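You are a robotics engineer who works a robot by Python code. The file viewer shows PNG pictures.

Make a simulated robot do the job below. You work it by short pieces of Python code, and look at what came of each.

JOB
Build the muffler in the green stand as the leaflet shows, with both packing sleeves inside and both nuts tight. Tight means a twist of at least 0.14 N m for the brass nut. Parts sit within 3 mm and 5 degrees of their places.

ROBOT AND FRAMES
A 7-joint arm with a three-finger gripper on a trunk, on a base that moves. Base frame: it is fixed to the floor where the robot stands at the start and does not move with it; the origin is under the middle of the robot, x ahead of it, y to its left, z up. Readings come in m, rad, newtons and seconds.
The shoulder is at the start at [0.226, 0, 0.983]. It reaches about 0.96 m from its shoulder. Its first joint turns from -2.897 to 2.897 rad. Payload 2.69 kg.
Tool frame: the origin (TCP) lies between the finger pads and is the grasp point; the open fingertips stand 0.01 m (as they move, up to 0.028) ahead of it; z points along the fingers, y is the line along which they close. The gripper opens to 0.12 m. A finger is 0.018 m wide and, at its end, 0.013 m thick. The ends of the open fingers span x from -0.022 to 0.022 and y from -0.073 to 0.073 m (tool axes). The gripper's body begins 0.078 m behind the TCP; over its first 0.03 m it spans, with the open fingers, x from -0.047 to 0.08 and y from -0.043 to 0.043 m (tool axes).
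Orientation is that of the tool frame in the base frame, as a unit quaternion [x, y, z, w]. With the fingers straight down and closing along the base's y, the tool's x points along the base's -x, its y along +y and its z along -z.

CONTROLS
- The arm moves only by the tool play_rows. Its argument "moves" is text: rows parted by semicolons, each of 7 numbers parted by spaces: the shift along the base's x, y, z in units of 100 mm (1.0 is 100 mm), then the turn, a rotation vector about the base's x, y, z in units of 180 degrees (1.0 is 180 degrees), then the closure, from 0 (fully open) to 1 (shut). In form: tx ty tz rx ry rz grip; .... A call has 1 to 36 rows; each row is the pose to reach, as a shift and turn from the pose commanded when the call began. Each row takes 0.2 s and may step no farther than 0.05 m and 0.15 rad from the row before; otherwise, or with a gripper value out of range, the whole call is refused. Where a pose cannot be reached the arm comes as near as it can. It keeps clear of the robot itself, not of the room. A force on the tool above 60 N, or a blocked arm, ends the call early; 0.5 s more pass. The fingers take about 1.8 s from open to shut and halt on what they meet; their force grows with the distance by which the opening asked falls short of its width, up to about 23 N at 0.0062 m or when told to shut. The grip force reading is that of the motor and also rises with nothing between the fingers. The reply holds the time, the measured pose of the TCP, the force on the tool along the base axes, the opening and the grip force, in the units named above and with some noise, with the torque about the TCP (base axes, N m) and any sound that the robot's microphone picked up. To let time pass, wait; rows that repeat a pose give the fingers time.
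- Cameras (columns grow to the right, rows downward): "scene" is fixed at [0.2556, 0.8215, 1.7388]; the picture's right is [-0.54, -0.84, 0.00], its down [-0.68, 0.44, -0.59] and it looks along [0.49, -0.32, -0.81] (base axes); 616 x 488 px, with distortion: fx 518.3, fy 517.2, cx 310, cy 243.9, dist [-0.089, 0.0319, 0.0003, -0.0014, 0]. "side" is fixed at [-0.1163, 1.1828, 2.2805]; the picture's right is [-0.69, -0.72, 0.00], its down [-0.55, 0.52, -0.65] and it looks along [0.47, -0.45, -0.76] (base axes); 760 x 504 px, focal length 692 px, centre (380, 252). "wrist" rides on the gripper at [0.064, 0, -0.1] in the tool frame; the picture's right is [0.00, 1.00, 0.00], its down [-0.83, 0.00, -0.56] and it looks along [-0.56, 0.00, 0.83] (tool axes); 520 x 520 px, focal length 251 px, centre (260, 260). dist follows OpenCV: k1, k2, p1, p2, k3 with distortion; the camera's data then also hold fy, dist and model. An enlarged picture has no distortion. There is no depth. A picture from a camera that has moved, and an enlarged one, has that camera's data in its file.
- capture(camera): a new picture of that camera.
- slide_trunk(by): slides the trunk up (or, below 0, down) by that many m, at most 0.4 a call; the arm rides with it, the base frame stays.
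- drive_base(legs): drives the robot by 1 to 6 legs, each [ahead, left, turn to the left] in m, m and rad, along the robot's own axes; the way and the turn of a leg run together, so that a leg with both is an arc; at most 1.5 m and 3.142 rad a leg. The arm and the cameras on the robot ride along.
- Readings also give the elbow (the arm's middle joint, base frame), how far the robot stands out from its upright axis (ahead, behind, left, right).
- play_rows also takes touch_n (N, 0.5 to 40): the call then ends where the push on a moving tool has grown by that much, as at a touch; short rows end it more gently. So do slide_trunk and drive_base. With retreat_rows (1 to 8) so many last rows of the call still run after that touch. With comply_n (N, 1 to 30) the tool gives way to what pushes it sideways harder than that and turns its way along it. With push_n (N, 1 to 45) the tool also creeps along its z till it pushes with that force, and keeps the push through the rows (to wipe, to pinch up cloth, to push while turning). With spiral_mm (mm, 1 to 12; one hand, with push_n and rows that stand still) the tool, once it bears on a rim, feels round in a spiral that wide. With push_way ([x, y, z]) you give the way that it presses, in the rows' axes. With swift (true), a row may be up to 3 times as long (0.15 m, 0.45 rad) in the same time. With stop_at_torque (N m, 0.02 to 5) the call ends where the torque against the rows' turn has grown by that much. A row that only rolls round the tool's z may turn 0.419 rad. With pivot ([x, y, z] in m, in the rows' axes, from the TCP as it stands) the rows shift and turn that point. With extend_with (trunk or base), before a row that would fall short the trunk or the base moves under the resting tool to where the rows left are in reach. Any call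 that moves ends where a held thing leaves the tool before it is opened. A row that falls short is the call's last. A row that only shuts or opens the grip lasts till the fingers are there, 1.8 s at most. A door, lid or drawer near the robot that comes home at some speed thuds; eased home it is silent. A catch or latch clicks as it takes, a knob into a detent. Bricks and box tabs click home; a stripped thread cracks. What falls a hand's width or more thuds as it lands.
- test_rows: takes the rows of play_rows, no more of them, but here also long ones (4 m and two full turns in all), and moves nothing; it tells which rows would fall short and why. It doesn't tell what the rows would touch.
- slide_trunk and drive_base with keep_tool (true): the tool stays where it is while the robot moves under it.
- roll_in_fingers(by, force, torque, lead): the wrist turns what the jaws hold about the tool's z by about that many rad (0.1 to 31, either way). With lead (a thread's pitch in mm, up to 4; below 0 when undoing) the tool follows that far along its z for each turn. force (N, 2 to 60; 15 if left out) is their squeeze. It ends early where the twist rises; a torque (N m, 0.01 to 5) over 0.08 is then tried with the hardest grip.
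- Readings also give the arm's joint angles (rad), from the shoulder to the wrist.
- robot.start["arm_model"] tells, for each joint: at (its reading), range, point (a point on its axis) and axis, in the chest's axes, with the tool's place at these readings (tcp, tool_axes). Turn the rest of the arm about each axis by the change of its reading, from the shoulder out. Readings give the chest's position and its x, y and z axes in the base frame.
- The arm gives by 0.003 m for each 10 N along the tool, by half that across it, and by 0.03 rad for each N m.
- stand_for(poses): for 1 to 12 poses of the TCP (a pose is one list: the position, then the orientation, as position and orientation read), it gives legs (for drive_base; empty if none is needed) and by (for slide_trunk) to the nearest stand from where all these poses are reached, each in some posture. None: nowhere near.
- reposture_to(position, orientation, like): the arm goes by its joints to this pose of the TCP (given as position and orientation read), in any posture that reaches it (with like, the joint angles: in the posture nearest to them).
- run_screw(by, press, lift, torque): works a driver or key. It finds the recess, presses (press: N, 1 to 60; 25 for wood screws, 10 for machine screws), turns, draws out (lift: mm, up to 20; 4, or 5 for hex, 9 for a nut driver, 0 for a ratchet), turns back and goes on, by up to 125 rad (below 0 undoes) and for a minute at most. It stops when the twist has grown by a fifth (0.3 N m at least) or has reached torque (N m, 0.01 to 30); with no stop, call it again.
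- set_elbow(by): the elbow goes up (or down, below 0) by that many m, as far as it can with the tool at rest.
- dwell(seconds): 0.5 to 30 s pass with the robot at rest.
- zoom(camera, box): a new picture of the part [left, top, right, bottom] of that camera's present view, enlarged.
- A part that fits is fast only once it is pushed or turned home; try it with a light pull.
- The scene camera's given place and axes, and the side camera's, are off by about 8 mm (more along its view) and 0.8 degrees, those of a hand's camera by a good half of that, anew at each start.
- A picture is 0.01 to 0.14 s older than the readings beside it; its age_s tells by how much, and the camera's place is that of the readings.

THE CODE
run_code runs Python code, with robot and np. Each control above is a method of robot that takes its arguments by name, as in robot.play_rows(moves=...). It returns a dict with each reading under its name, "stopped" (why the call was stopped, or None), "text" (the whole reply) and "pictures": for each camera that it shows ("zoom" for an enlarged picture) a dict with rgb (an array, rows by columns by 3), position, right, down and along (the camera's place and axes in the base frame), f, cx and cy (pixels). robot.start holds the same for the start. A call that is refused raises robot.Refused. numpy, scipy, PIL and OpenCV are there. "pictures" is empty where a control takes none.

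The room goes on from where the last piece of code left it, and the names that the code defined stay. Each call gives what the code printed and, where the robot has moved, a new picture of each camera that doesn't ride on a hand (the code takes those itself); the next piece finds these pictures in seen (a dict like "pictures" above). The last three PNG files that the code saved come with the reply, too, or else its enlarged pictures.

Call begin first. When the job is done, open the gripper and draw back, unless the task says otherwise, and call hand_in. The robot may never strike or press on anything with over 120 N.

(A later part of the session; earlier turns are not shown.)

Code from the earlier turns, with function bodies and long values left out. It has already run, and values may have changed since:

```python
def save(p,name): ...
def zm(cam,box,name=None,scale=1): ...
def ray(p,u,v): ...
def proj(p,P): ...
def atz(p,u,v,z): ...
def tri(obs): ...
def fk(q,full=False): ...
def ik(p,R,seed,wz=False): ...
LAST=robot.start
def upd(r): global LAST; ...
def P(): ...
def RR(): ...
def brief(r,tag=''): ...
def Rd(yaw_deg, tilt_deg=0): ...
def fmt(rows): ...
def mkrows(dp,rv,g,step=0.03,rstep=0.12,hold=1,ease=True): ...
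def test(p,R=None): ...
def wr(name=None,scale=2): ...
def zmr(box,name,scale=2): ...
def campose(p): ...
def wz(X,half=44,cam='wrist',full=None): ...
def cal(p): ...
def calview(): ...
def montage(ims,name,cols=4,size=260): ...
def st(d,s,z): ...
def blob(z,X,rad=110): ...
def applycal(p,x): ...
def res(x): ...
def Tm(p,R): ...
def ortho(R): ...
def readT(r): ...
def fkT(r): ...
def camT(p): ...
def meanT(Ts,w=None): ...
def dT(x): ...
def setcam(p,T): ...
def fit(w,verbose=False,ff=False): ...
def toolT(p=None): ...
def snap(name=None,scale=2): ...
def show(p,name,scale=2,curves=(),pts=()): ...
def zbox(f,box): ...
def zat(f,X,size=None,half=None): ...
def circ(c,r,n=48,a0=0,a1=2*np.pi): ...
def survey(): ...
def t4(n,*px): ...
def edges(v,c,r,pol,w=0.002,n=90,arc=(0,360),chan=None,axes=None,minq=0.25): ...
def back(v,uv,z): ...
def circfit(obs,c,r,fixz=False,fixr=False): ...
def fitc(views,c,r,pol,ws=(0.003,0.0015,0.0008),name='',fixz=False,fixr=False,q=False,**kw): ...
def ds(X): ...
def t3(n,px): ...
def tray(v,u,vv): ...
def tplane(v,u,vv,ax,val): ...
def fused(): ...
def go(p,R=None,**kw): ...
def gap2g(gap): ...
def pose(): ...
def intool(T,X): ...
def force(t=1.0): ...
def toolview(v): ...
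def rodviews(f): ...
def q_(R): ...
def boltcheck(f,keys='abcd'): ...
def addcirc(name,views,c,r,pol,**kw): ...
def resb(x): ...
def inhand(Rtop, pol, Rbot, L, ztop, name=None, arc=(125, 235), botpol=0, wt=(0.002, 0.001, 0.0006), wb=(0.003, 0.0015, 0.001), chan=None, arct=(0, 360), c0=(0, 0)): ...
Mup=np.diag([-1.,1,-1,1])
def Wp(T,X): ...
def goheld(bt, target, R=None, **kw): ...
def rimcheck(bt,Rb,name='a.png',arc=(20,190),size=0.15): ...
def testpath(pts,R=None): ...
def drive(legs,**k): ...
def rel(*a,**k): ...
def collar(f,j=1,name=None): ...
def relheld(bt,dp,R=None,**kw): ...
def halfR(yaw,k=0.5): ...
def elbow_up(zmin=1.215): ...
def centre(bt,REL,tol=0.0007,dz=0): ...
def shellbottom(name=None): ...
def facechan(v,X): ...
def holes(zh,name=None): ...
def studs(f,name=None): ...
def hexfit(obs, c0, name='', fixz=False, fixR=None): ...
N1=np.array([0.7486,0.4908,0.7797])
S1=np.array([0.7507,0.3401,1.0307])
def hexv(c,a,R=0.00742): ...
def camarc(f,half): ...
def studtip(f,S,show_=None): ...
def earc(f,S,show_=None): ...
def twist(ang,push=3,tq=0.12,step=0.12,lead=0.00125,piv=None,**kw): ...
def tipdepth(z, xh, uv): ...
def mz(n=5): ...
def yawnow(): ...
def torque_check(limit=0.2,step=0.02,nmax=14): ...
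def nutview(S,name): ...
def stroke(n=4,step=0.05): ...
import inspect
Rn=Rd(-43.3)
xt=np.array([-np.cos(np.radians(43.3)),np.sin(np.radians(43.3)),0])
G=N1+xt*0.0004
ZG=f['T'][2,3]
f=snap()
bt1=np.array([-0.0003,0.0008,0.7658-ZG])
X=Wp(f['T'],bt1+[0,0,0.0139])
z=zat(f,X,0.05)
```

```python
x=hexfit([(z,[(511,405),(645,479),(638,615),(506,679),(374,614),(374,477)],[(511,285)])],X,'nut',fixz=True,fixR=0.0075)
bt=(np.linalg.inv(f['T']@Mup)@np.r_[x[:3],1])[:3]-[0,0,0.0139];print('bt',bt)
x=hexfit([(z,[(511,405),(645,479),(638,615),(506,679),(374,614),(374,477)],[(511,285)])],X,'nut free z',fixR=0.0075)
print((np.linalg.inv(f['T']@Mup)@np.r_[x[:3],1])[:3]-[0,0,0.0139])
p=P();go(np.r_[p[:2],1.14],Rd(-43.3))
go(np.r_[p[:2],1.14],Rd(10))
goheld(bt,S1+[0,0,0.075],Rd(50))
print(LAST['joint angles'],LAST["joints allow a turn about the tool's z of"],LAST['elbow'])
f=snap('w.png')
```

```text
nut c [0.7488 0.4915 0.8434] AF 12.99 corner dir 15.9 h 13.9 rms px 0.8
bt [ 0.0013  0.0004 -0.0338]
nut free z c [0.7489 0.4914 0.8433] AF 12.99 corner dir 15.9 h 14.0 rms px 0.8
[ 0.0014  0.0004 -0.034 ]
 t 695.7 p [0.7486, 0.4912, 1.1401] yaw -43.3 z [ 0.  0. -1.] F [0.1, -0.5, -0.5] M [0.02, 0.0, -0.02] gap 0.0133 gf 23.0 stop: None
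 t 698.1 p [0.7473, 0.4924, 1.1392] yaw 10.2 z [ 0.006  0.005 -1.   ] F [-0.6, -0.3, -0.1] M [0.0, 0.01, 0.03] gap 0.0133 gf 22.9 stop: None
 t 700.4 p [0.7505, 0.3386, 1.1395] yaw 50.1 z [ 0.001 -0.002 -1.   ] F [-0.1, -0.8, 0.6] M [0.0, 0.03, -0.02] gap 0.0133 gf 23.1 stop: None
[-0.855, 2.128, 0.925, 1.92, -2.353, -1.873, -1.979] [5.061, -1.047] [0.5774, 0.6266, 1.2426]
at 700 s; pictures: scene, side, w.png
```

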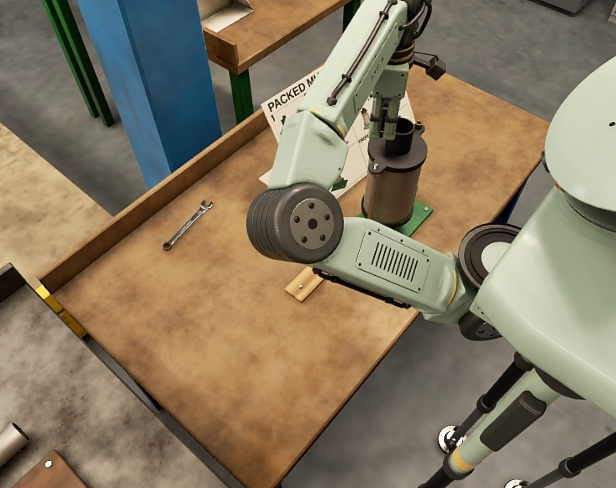

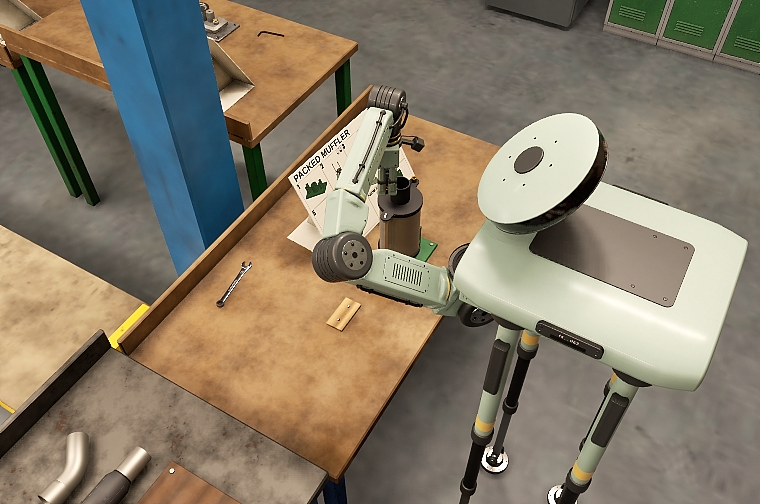

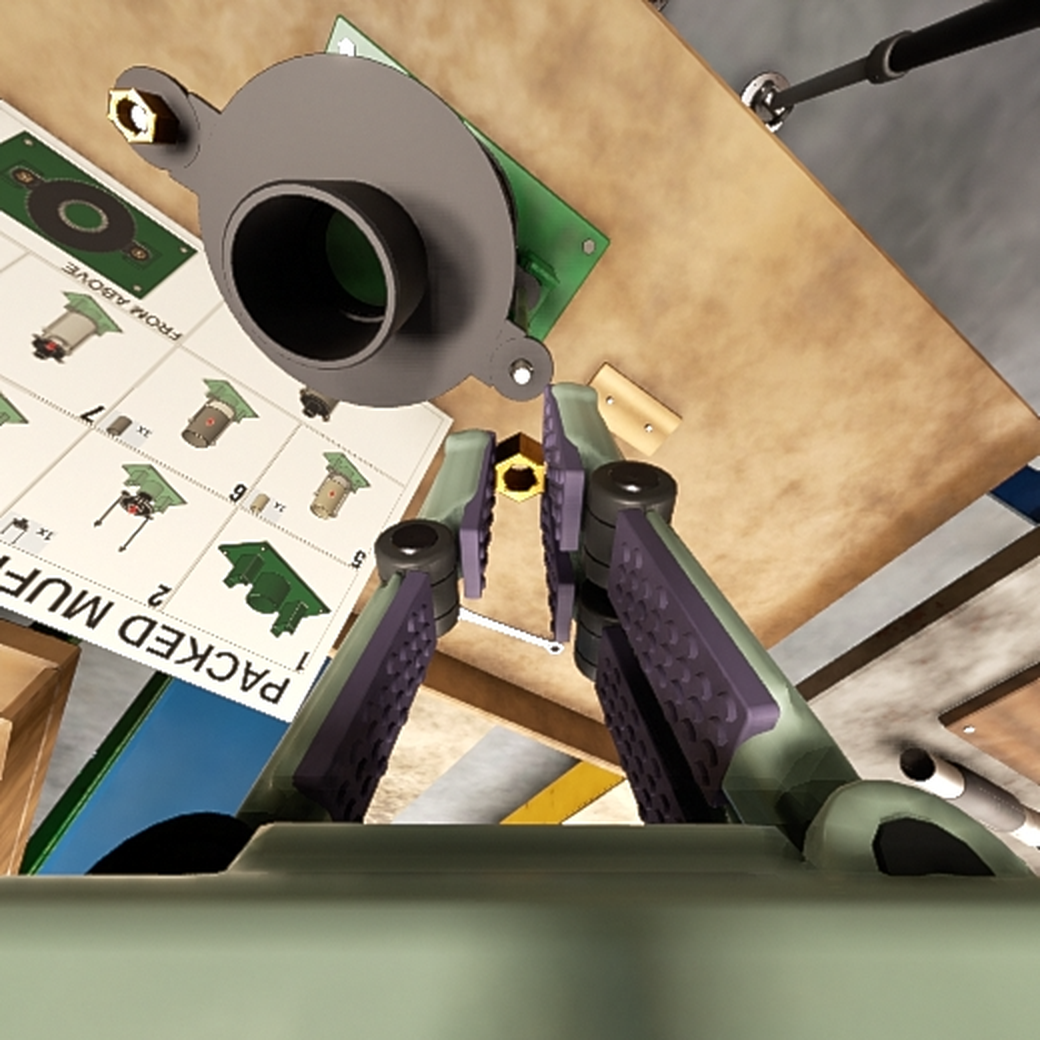

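```python
goheld(bt,S1+[0,0,0.018],Rd(50))
for i in range(3):
    f=snap();c=studtip(f,S1,'z1.png')
    e=Wp(f['T'],bt)-c;print('err mm',e*1000)
    if np.hypot(*e[:2])<0.0004: break
    rel(dp=(-e[0],-e[1],0))
z=zat(f,S1+[0,0,0.006],0.055);show(z,'z2.png',2,[circ(c,0.003,16),circ(c-[0,0,0.0077],0.0137,36),hexv(Wp(f['T'],bt+[0,0,0.0139]),yawnow())])
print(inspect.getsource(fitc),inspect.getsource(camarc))
```

```text
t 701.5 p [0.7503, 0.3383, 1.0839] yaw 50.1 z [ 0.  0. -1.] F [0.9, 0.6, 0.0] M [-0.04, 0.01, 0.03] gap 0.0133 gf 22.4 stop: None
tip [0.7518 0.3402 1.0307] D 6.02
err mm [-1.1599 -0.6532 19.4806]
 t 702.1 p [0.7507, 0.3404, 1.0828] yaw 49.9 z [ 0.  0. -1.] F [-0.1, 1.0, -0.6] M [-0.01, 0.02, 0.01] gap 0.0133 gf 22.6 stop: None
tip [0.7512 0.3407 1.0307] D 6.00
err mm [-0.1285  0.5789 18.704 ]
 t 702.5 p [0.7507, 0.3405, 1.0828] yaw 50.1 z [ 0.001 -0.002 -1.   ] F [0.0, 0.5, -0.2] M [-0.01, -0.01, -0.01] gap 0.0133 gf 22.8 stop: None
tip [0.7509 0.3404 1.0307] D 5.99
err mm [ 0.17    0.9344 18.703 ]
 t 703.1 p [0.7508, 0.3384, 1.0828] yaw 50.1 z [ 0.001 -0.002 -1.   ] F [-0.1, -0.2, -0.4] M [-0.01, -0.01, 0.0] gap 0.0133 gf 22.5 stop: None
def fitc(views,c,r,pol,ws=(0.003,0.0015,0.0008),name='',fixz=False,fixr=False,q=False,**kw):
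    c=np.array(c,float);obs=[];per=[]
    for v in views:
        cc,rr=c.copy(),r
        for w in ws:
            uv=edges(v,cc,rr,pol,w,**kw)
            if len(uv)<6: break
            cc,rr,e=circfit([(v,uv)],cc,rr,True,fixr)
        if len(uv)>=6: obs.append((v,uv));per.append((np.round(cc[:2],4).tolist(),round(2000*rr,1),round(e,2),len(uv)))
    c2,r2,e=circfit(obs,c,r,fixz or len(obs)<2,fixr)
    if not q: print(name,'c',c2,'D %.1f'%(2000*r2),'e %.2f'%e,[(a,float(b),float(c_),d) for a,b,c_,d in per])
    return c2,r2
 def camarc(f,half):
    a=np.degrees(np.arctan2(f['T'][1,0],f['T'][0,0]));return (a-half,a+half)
at 703 s; pictures: scene, side, z1.png, z2.png
```

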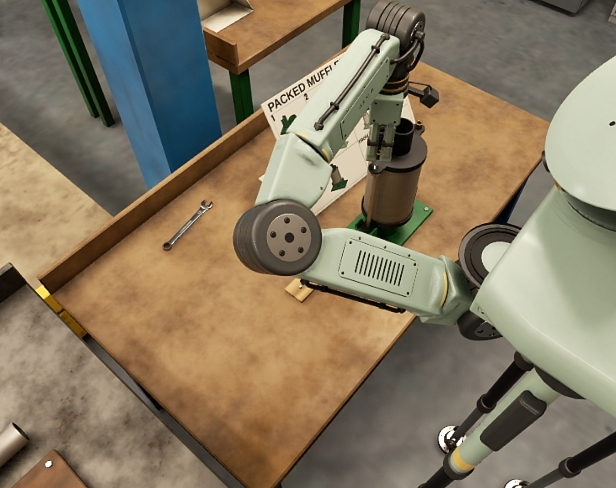

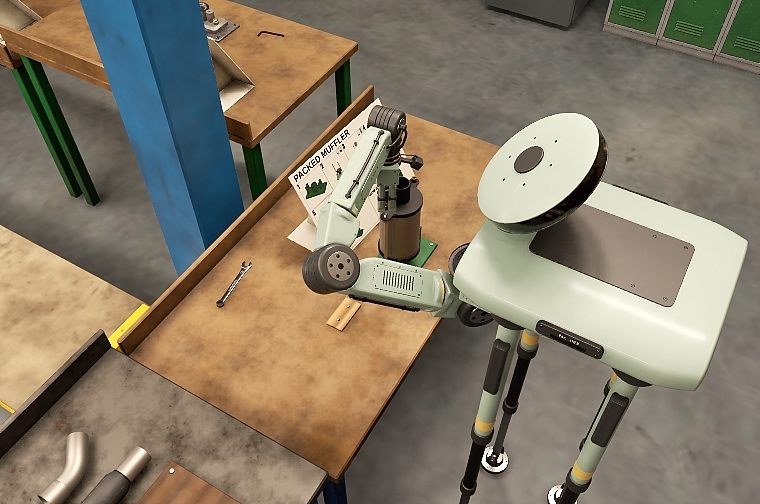

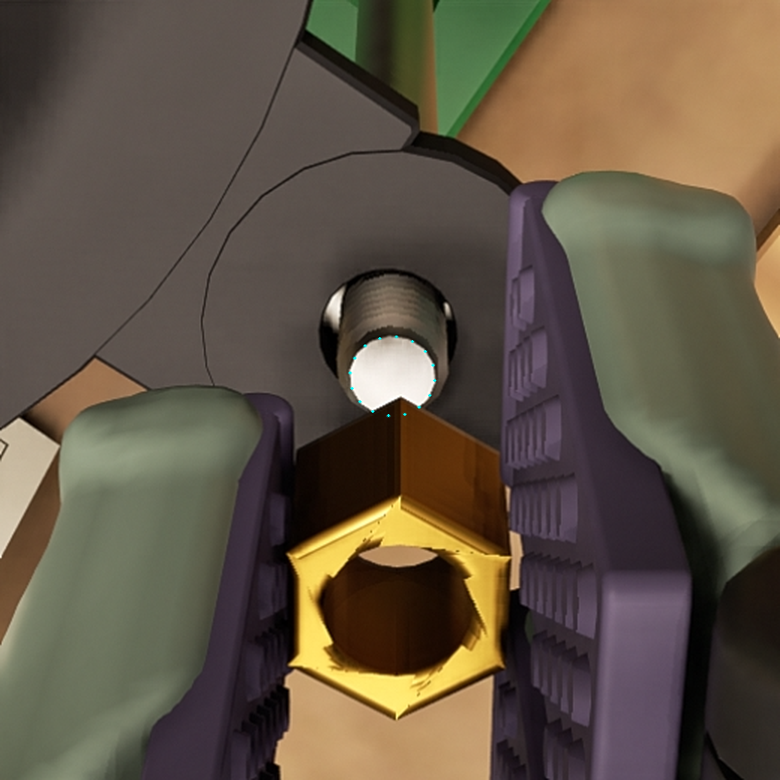

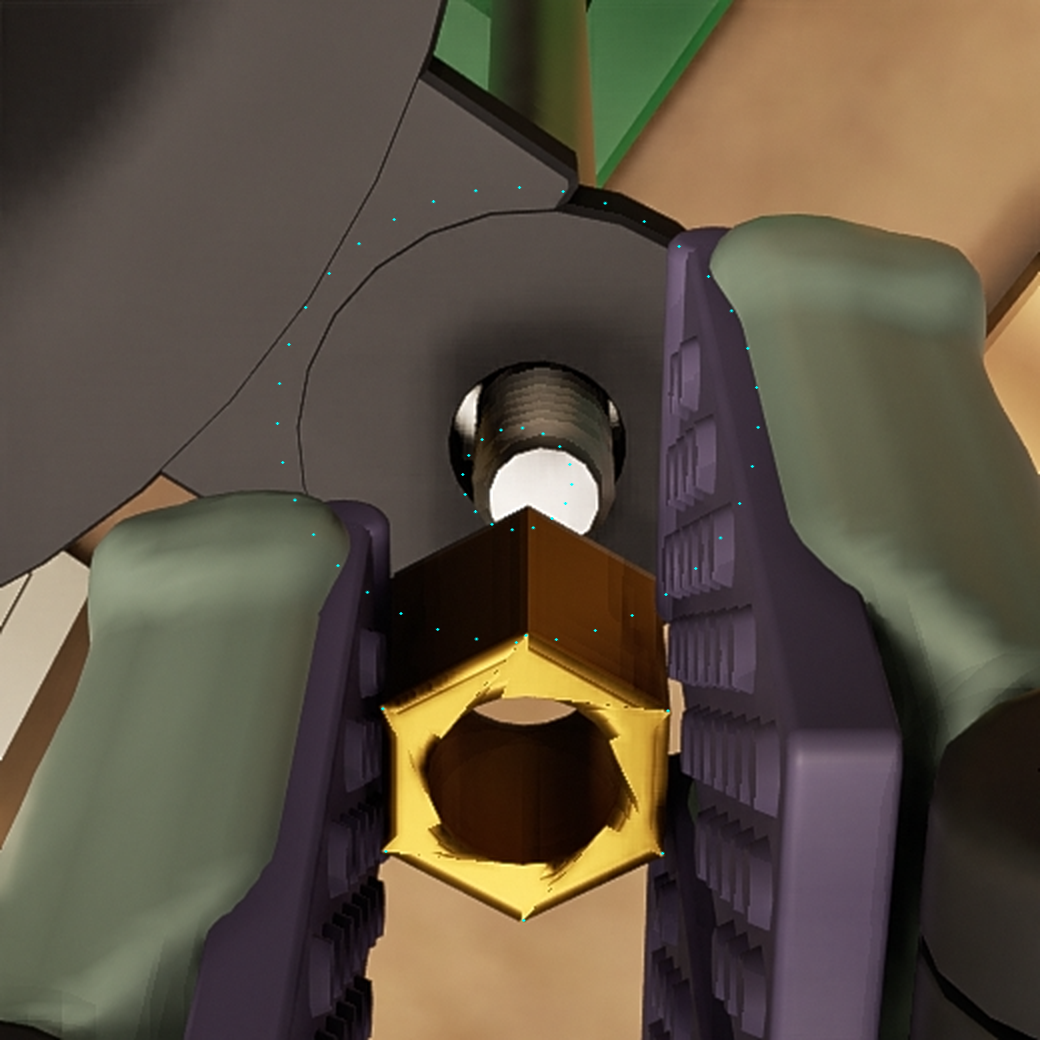

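```python
def earc2(f,S,show_=None):
    X=S-[0,0,0.0075];z=zat(f,S,0.045)
    c,r=fitc([z],X,0.0137,-1,q=True,ws=(0.002,0.001,0.0005),arc=(205,315),fixr=True)
    if show_: show(z,show_,1.5,[circ(c,r,36)])
    return c
for i in range(6):
    f=snap();c=studtip(f,S1,'z1.png');ce=earc2(f,c,'z2.png')
    e=Wp(f['T'],bt)-c;print('err mm',e*1000,'tip-ear',(c-ce)*1000)
    if np.hypot(*e[:2])<0.00045: break
    rel(dp=(-e[0]*0.5,-e[1]*0.5,0))
ER=c-ce
```

```text
tip [0.7507 0.3403 1.0307] D 6.00
err mm [ 0.4537 -0.9993 18.9465] tip-ear [-0.2315  0.0727  7.5   ]
 t 703.6 p [0.751, 0.3391, 1.0832] yaw 49.9 z [ 0.  0. -1.] F [0.0, -0.9, 0.1] M [0.01, 0.0, 0.0] gap 0.0133 gf 22.8 stop: None
tip [0.7513 0.3411 1.0307] D 6.01
err mm [ 0.0061 -0.8811 18.7789] tip-ear [-0.2325  0.0666  7.5   ]
 t 704.2 p [0.7508, 0.3399, 1.0828] yaw 49.9 z [ 0.  0. -1.] F [-0.2, 0.2, -0.9] M [0.01, -0.03, 0.02] gap 0.0133 gf 23.1 stop: None
tip [0.7512 0.3406 1.0307] D 6.00
err mm [ 0.0624 -0.0909 18.5813] tip-ear [-0.239   0.0495  7.5   ]
at 704 s; pictures: scene, side, z1.png, z2.png
```

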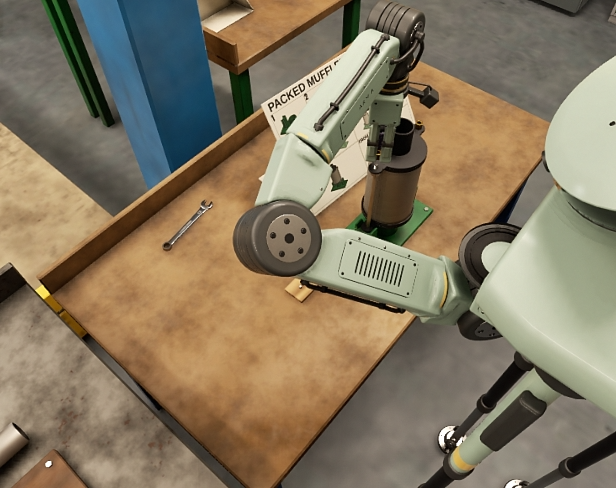

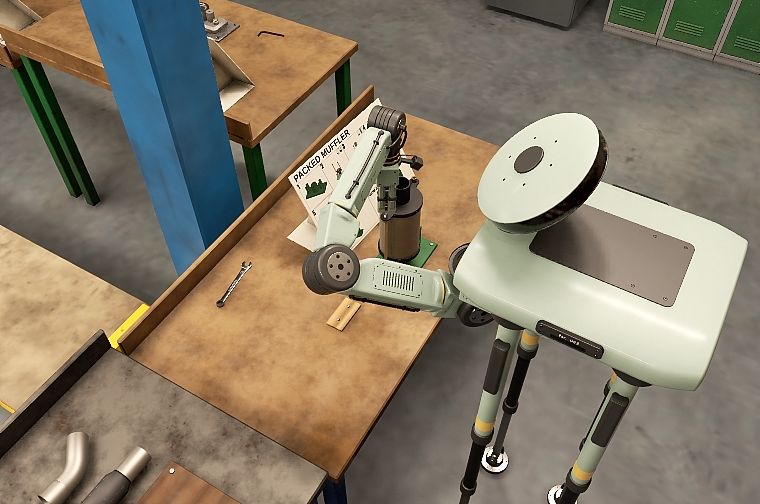

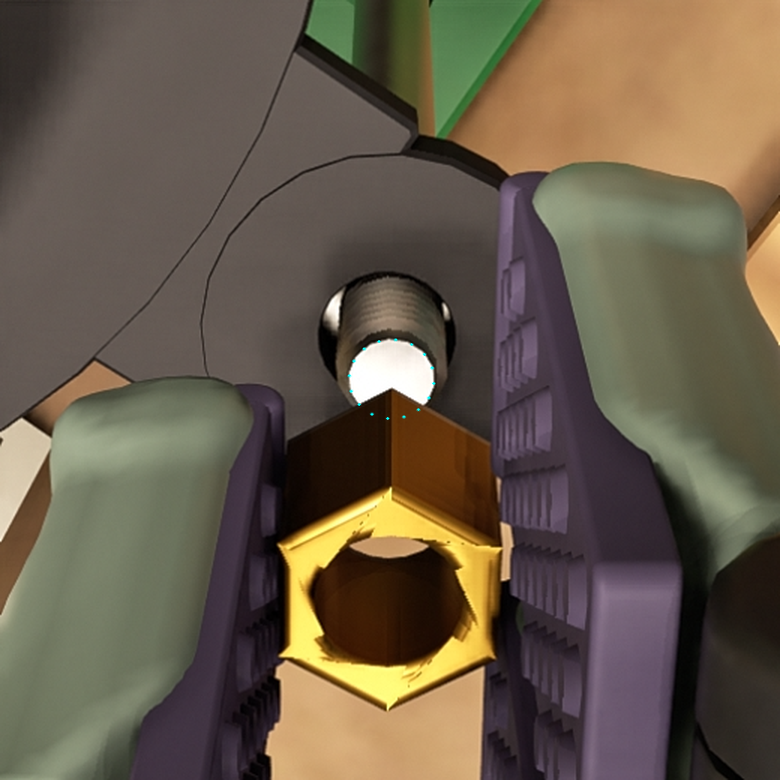

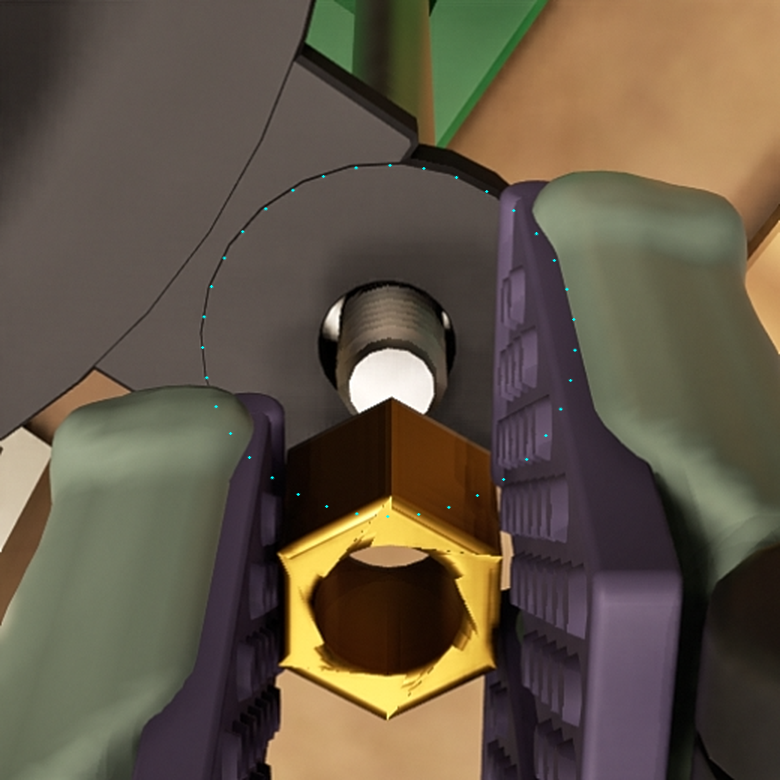

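```python
def earc2(f,S,show_=None):
    X=S-[0,0,0.0075];z=zat(f,S,0.045)
    c,r=fitc([z],X,0.0137,-1,q=True,ws=(0.002,0.001,0.0005),arc=(215,280),fixr=True)
    if show_: show(z,show_,1.5,[circ(c,r,36)])
    return c
f=snap();c=studtip(f,S1);ER=c-earc2(f,c);print(ER)
rel(dp=(0,0,-0.0145),step=0.003,touch_n=3)
for i in range(5):
    f=snap();c=earc2(f,S1,'z2.png')+ER
    e=Wp(f['T'],bt)-c;print('err mm',e*1000)
    if np.hypot(*e[:2])<0.00045: break
    rel(dp=(-e[0]*0.5,-e[1]*0.5,0))
```

```text
tip [0.7512 0.3406 1.0307] D 5.99
[-0.0003  0.0001  0.0075]
 t 706.0 p [0.7506, 0.3391, 1.0702] yaw 49.9 z [ 0.  0. -1.] F [-0.5, -0.1, 0.1] M [0.01, -0.01, 0.0] gap 0.0133 gf 23.7 stop: None
err mm [-0.094  -0.8265  5.0254]
 t 706.5 p [0.7512, 0.3395, 1.0693] yaw 50.1 z [ 0.001 -0.002 -1.   ] F [0.2, -0.2, 0.0] M [0.01, 0.03, 0.03] gap 0.0133 gf 22.6 stop: None
err mm [ 0.4439 -0.0013  4.9712]
at 707 s; pictures: scene, side, z2.png
```

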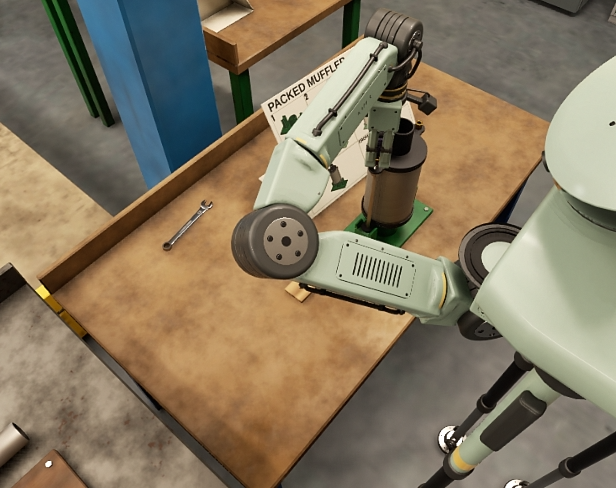

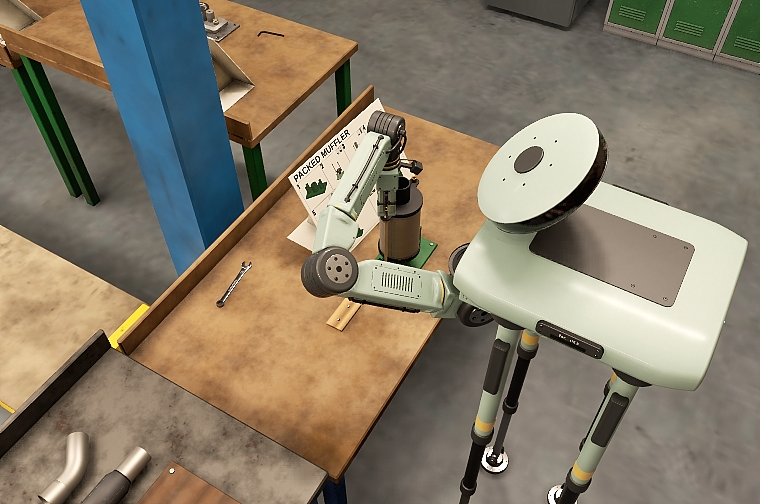

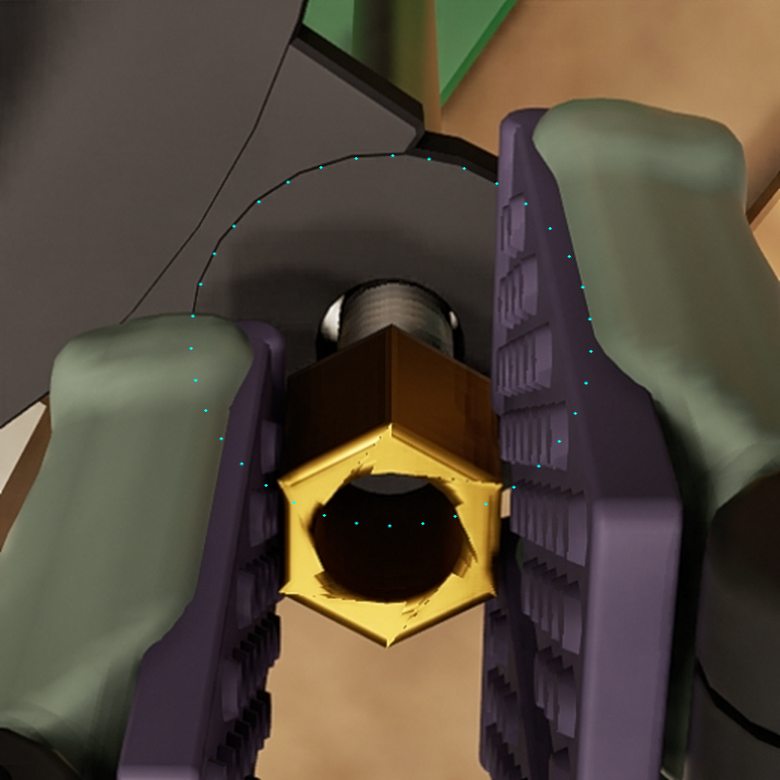

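```python
rel(dp=(-0.0002,0,-0.010),step=0.0005,touch_n=2.5)
f=snap();c=earc2(f,S1,'z2.png')+ER
e=Wp(f['T'],bt)-c;print('err mm',e*1000,Wp(f['T'],bt))
print(force(1.0))
```

```text
t 710.0 p [0.7511, 0.3393, 1.0627] yaw 50.1 z [-0.001 -0.003 -1.   ] F [0.0, -0.7, 0.7] M [-0.08, 0.01, -0.01] gap 0.0133 gf 22.7 stop: stopped in row 15: the force on the tool changed by as much as was asked; the commanded pose now lies on the row's line, as far along as the tool got
err mm [-0.0352 -0.0044 -1.3872] [0.7513 0.3403 1.0293]
mean F [-0.6, -1.6, -1.2] M [-0.09, 0.02, -0.02] gap 0.0133 gf 22.9
(array([-0.6, -1.6, -1.2]), array([-0.09,  0.02, -0.02]))
at 711 s; pictures: scene, side, z2.png
```

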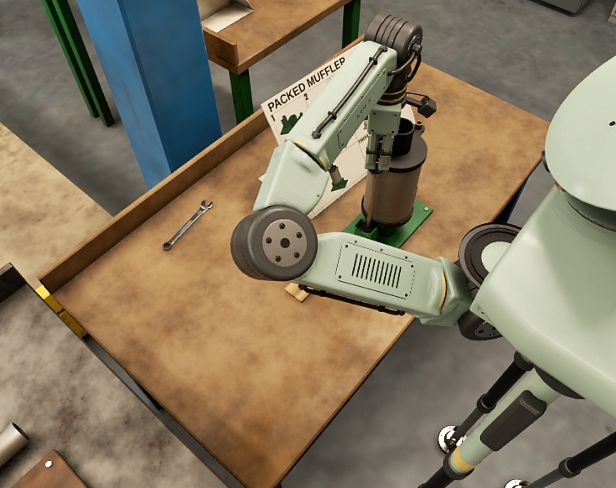

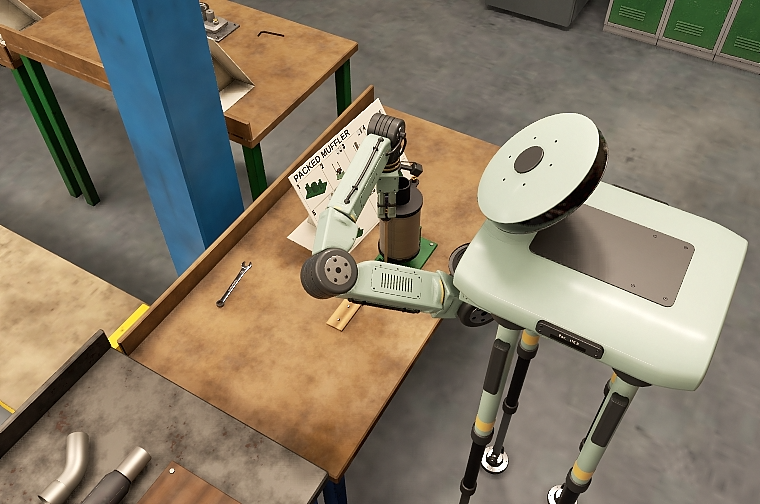

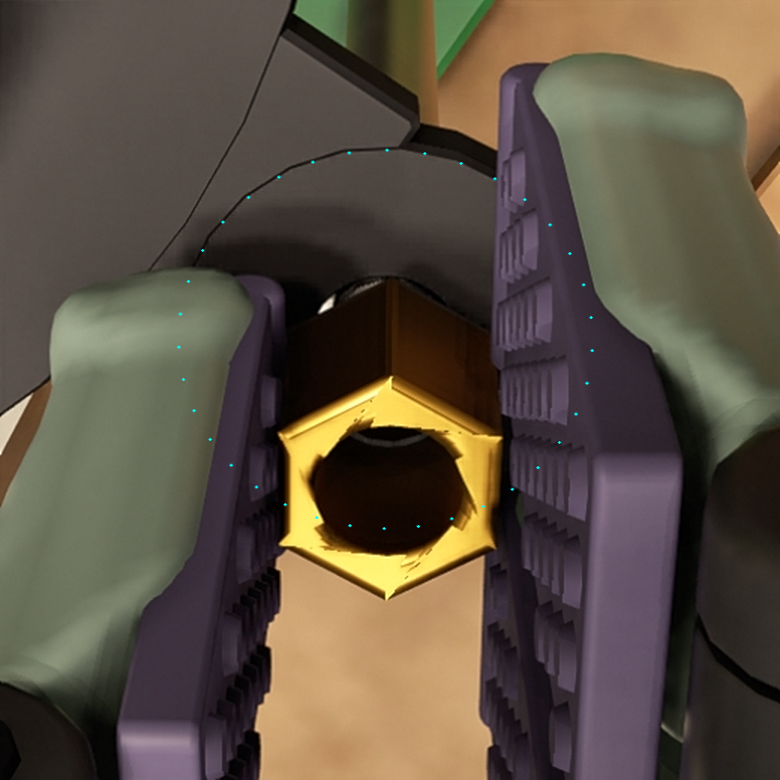

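```python
for i in range(3):
    r=twist(1.55)
    print(Wp(fused(),bt),r["joints allow a turn about the tool's z of"])
    if r['stopped']: break
force(1.0)
f=snap();z=zat(f,S1+[0,0,0.005],0.045);show(z,'z2.png',1.5,[hexv(Wp(f['T'],bt+[0,0,0.0139]),yawnow())])
```

```text
t 714.1 p [0.7502, 0.3404, 1.0627] yaw -39.3 z [ 0.001 -0.004 -1.   ] F [0.0, -4.6, 3.2] M [-0.03, 0.02, -0.04] gap 0.0133 gf 23.1 stop: None
    ["joints allow a turn about the tool's z of: [3.665, -2.618]"]
[0.7512 0.3398 1.0289] [3.665, -2.618]
 t 717.1 p [0.7504, 0.3409, 1.0621] yaw -127.9 z [ 0.003 -0.001 -1.   ] F [-2.1, -4.2, 2.6] M [-0.1, 0.14, -0.01] gap 0.0133 gf 22.8 stop: None
    ["joints allow a turn about the tool's z of: [2.094, -4.189]"]
[0.7506 0.3396 1.0282] [2.094, -4.189]
 t 720.1 p [0.7523, 0.3405, 1.0626] yaw 143.2 z [ 0.001 -0.004 -1.   ] F [-0.7, -2.3, 2.8] M [-0.07, 0.02, 0.03] gap 0.0133 gf 22.7 stop: None
    ["joints allow a turn about the tool's z of: [0.524, -5.585]"]
[0.7514 0.3402 1.0285] [0.524, -5.585]
mean F [-1.4, -2.6, 2.8] M [-0.13, 0.04, -0.01] gap 0.0133 gf 22.5
at 721 s; pictures: scene, side, z2.png
```

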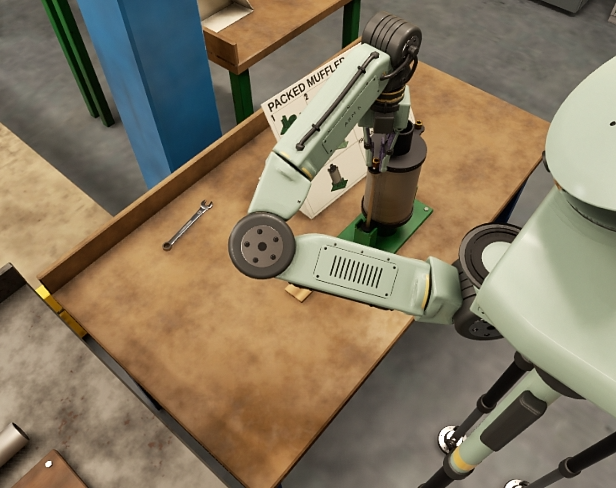

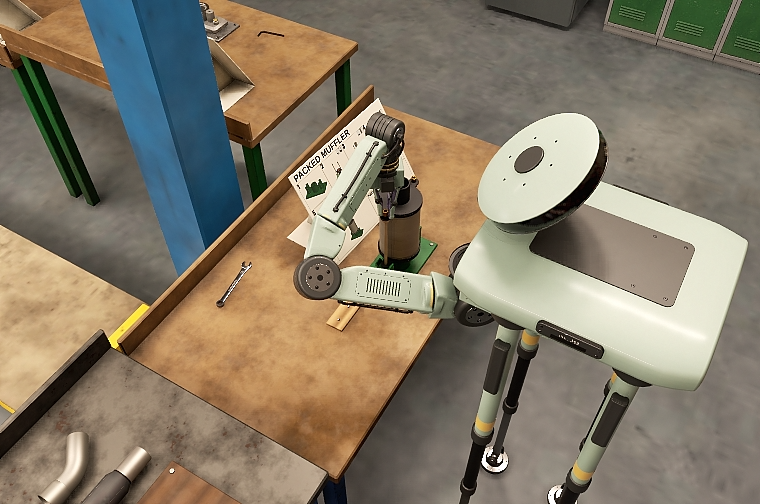

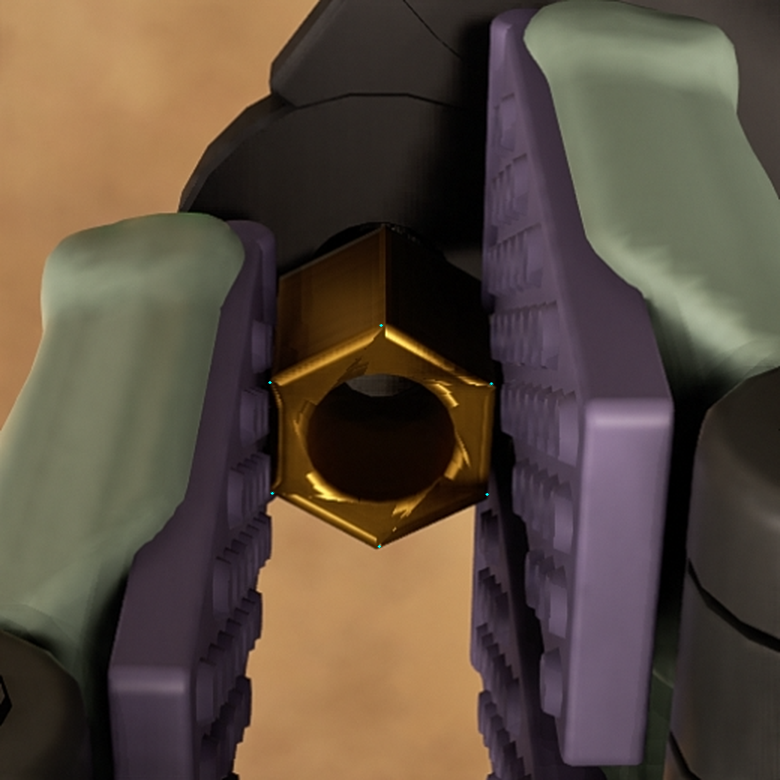

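```python
for i in range(3):
    rel(dp=(0,0.0002,0.0009),q=True);F,M=force(0.6);print(P())
    if F[2]<-3.5: break
```

```text
mean F [-0.4, -2.2, 0.0] M [-0.06, -0.06, -0.03] gap 0.0133 gf 22.5
[0.7526 0.3405 1.0626]
mean F [-1.5, -3.3, 0.0] M [-0.07, 0.04, 0.02] gap 0.0133 gf 22.6
[0.7525 0.3405 1.0626]
mean F [-0.5, -2.5, -1.8] M [-0.08, -0.02, 0.0] gap 0.0133 gf 22.4
[0.7528 0.3406 1.0627]
at 725 s; pictures: scene, side
```

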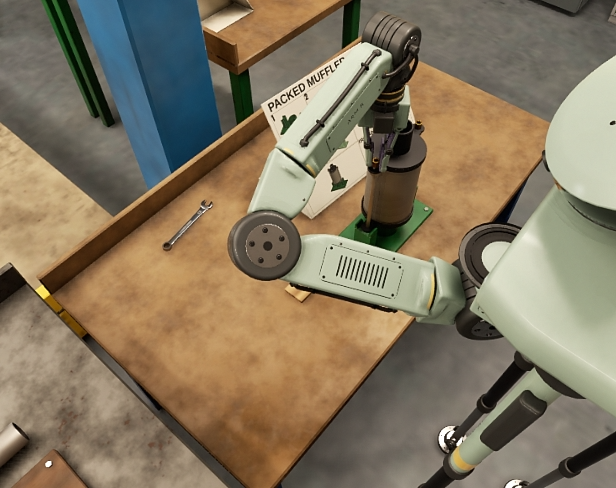

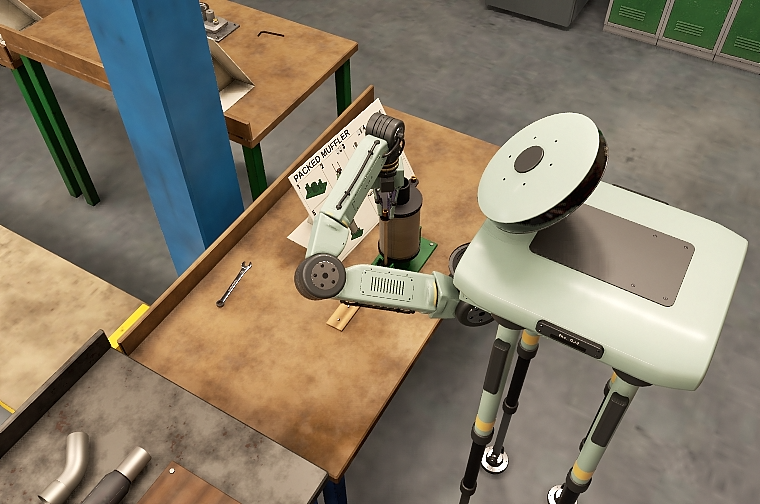

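```python
for i in range(2):
    rel(dp=(0,-0.0007,0.0009),q=True);F,M=force(0.6);print(P())
    if F[2]<-4: break
rel(dp=(0,0,-0.0018),q=True);force(0.6);print(P())
```

```text
mean F [-1.6, 0.0, -5.5] M [0.01, 0.05, -0.02] gap 0.0133 gf 22.4
[0.7527 0.3406 1.0627]
mean F [-0.6, -0.7, -1.1] M [-0.01, 0.01, 0.04] gap 0.0133 gf 23.4
[0.7524 0.3405 1.0626]
at 727 s; pictures: scene, side
```

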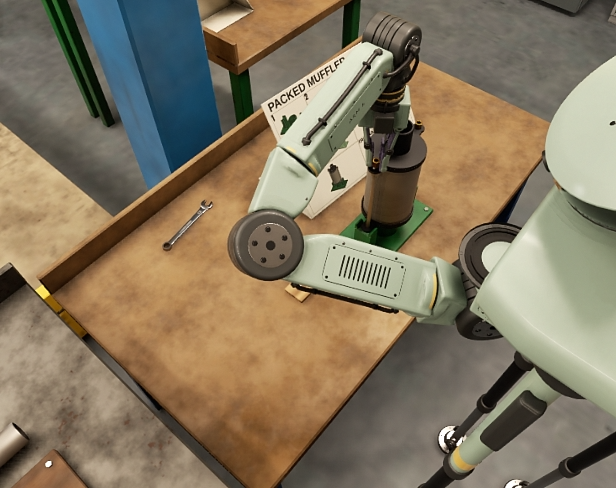

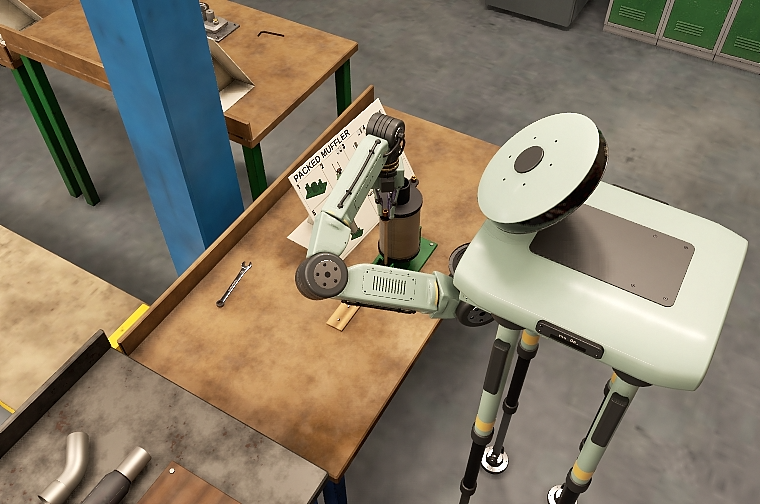

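```python
rel(g=gap2g(0.026),hold=2)
rel(rv=(0,0,np.pi/2));rel(rv=(0,0,np.pi/2))
S1m=np.array([0.7511,0.3402,1.0307])
go(np.r_[S1m[:2],1.0595],Rd(-36.8))
f=snap();X=np.r_[S1m[:2],1.0424];z=zat(f,X,0.045);show(z,'z2.png',2,[hexv(X,143.2)])
print(intool(f['T'],X),LAST["joints allow a turn about the tool's z of"])
```

```text
t 728.0 p [0.7524, 0.3405, 1.0626] yaw 143.4 z [ 0.001 -0.003 -1.   ] F [-0.4, 0.5, 0.1] M [0.0, 0.01, -0.02] gap 0.0265 gf 0.1 stop: None
  !! ['mean force: [-0.5, -0.06, -0.08]']
 t 731.7 p [0.7524, 0.3408, 1.063] yaw -126.6 z [-0.002 -0.001 -1.   ] F [0.2, 1.0, -0.2] M [0.02, 0.0, -0.01] gap 0.0265 gf 0.1 stop: None
 t 735.3 p [0.7524, 0.3404, 1.063] yaw -36.6 z [-0.002  0.001 -1.   ] F [-0.5, -0.5, -0.7] M [0.01, 0.02, -0.02] gap 0.0265 gf 0.0 stop: None
 t 735.7 p [0.7526, 0.3411, 1.0599] yaw -36.7 z [ 0.  0. -1.] F [-0.5, 0.1, -0.3] M [-0.02, -0.01, 0.02] gap 0.0265 gf 0.1 stop: None
[ 0.2656 -1.1849 17.0635] [3.665, -2.443]
at 736 s; pictures: scene, side, z2.png
```

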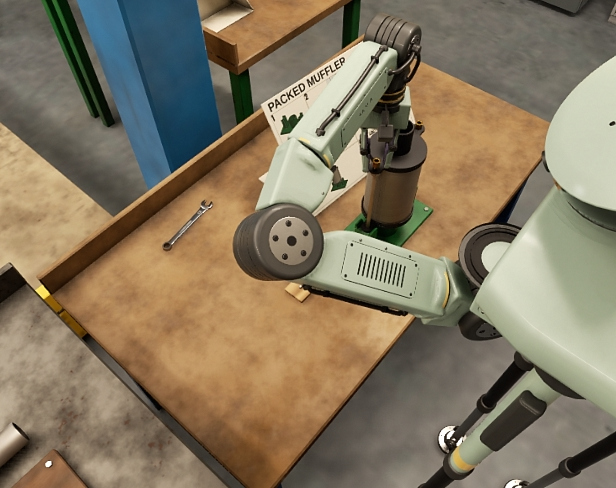

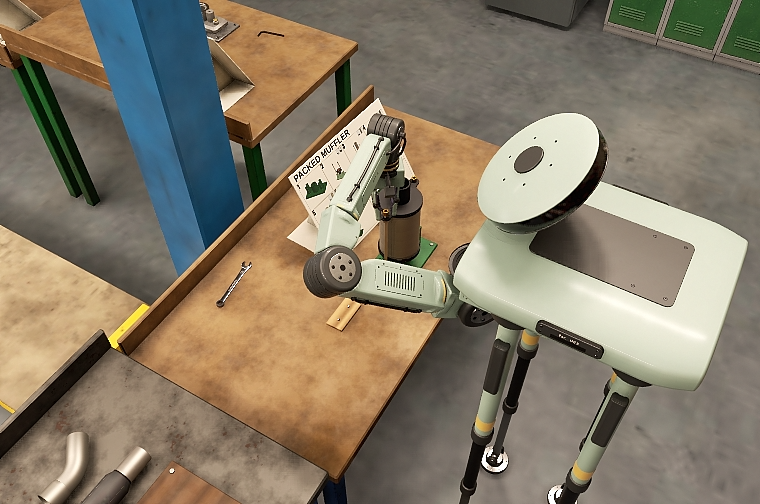

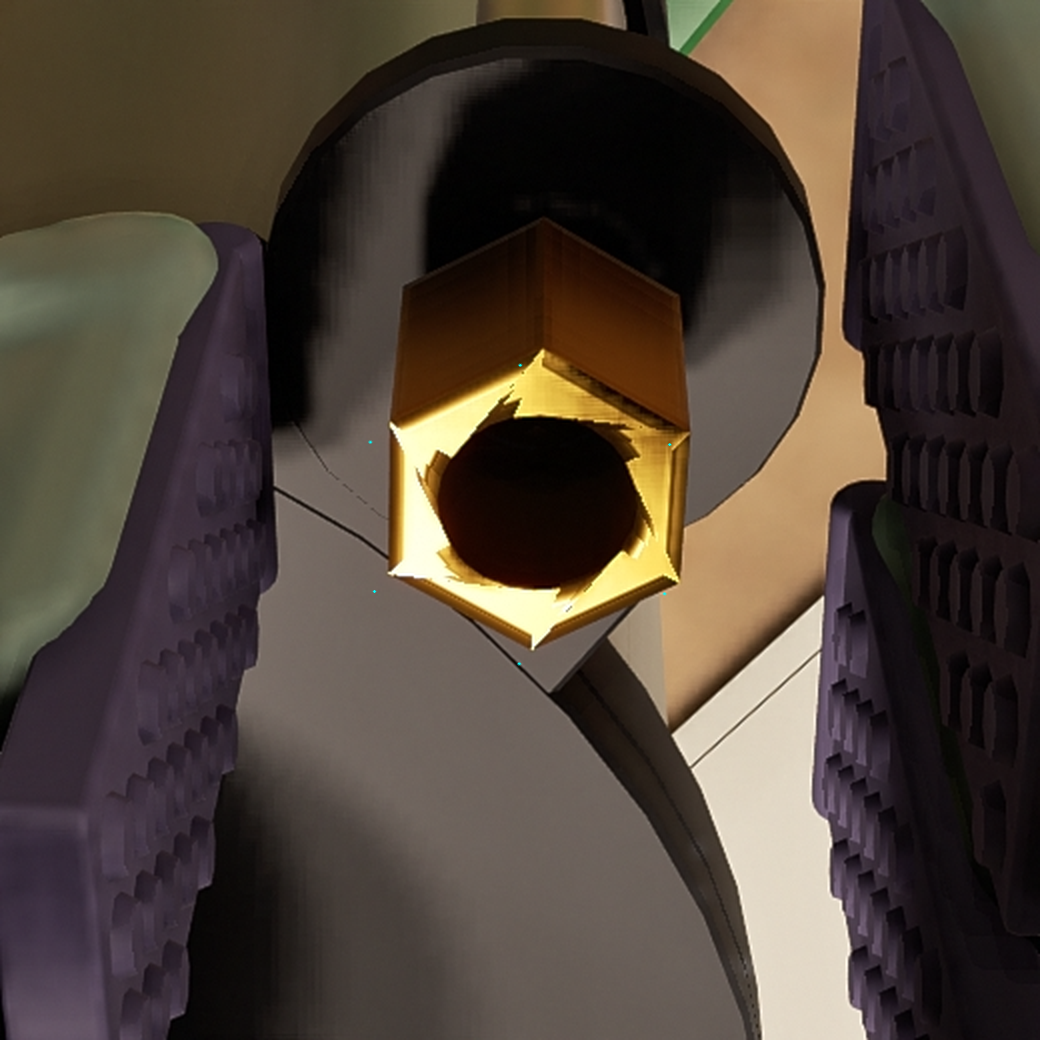

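```python
x=hexfit([(z,[(544,348),(690,432),(680,580),(534,649),(388,573),(390,423)],[(545,217),(680,296),(404,288)])],X,'nut',fixR=0.0075)
it=intool(f['T'],x[:3]);print(it)
e=f['T'][:3,3]-x[:3]
if np.hypot(*e[:2])>0.0006: rel(dp=(-e[0]*0.6,-e[1]*0.6,-0.0005))
r=upd(robot.roll_in_fingers(by=12.5,lead=1.25,torque=0.2));print(r['text'])
GRIP=gap2g(r['finger_gap'])
f=snap();X=np.r_[x[:2],1.0399];z=zat(f,X,0.045);show(z,'z2.png',2,[hexv(X,yawnow())])
print(intool(f['T'],X))
```

```text
nut c [0.7515 0.3409 1.0412] AF 12.99 corner dir 21.8 h 13.8 rms px 0.7
[ 0.3996 -0.4054 18.2751]
t: 771.4
position: [0.7515, 0.3404, 1.0574]
orientation: [0.959, -0.284, -0.001, -0.003]
force: [0.0, 0.0, 0.0]
mean force: [-0.13, -0.25, 0.07]
moment: [0.02, 0.0, -0.03]
finger_gap: 0.0214
grip_force: 0.0
joint angles: [-0.681, 1.761, 0.908, 2.112, -2.119, -2.012, 2.375]
elbow: [0.6515, 0.6423, 1.1245]
trunk travel left (down, up): [-0.612, 0.001]
robot x, y, heading: [0.2082, 0.3148, 0.276]
stands out: [0.601, 0.306, 0.306, 0.306]
chest position: [0.331, 0.3469, 1.0335]
chest axes: [[0.9622, 0.2724, 0.0], [-0.2724, 0.9622, 0.0], [0.0, 0.0, 1.0]]
fingers rolled: 12.497
strokes: 5
[-0.3102  0.0512 16.2585]
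at 771 s; pictures: scene, side, z2.png
```

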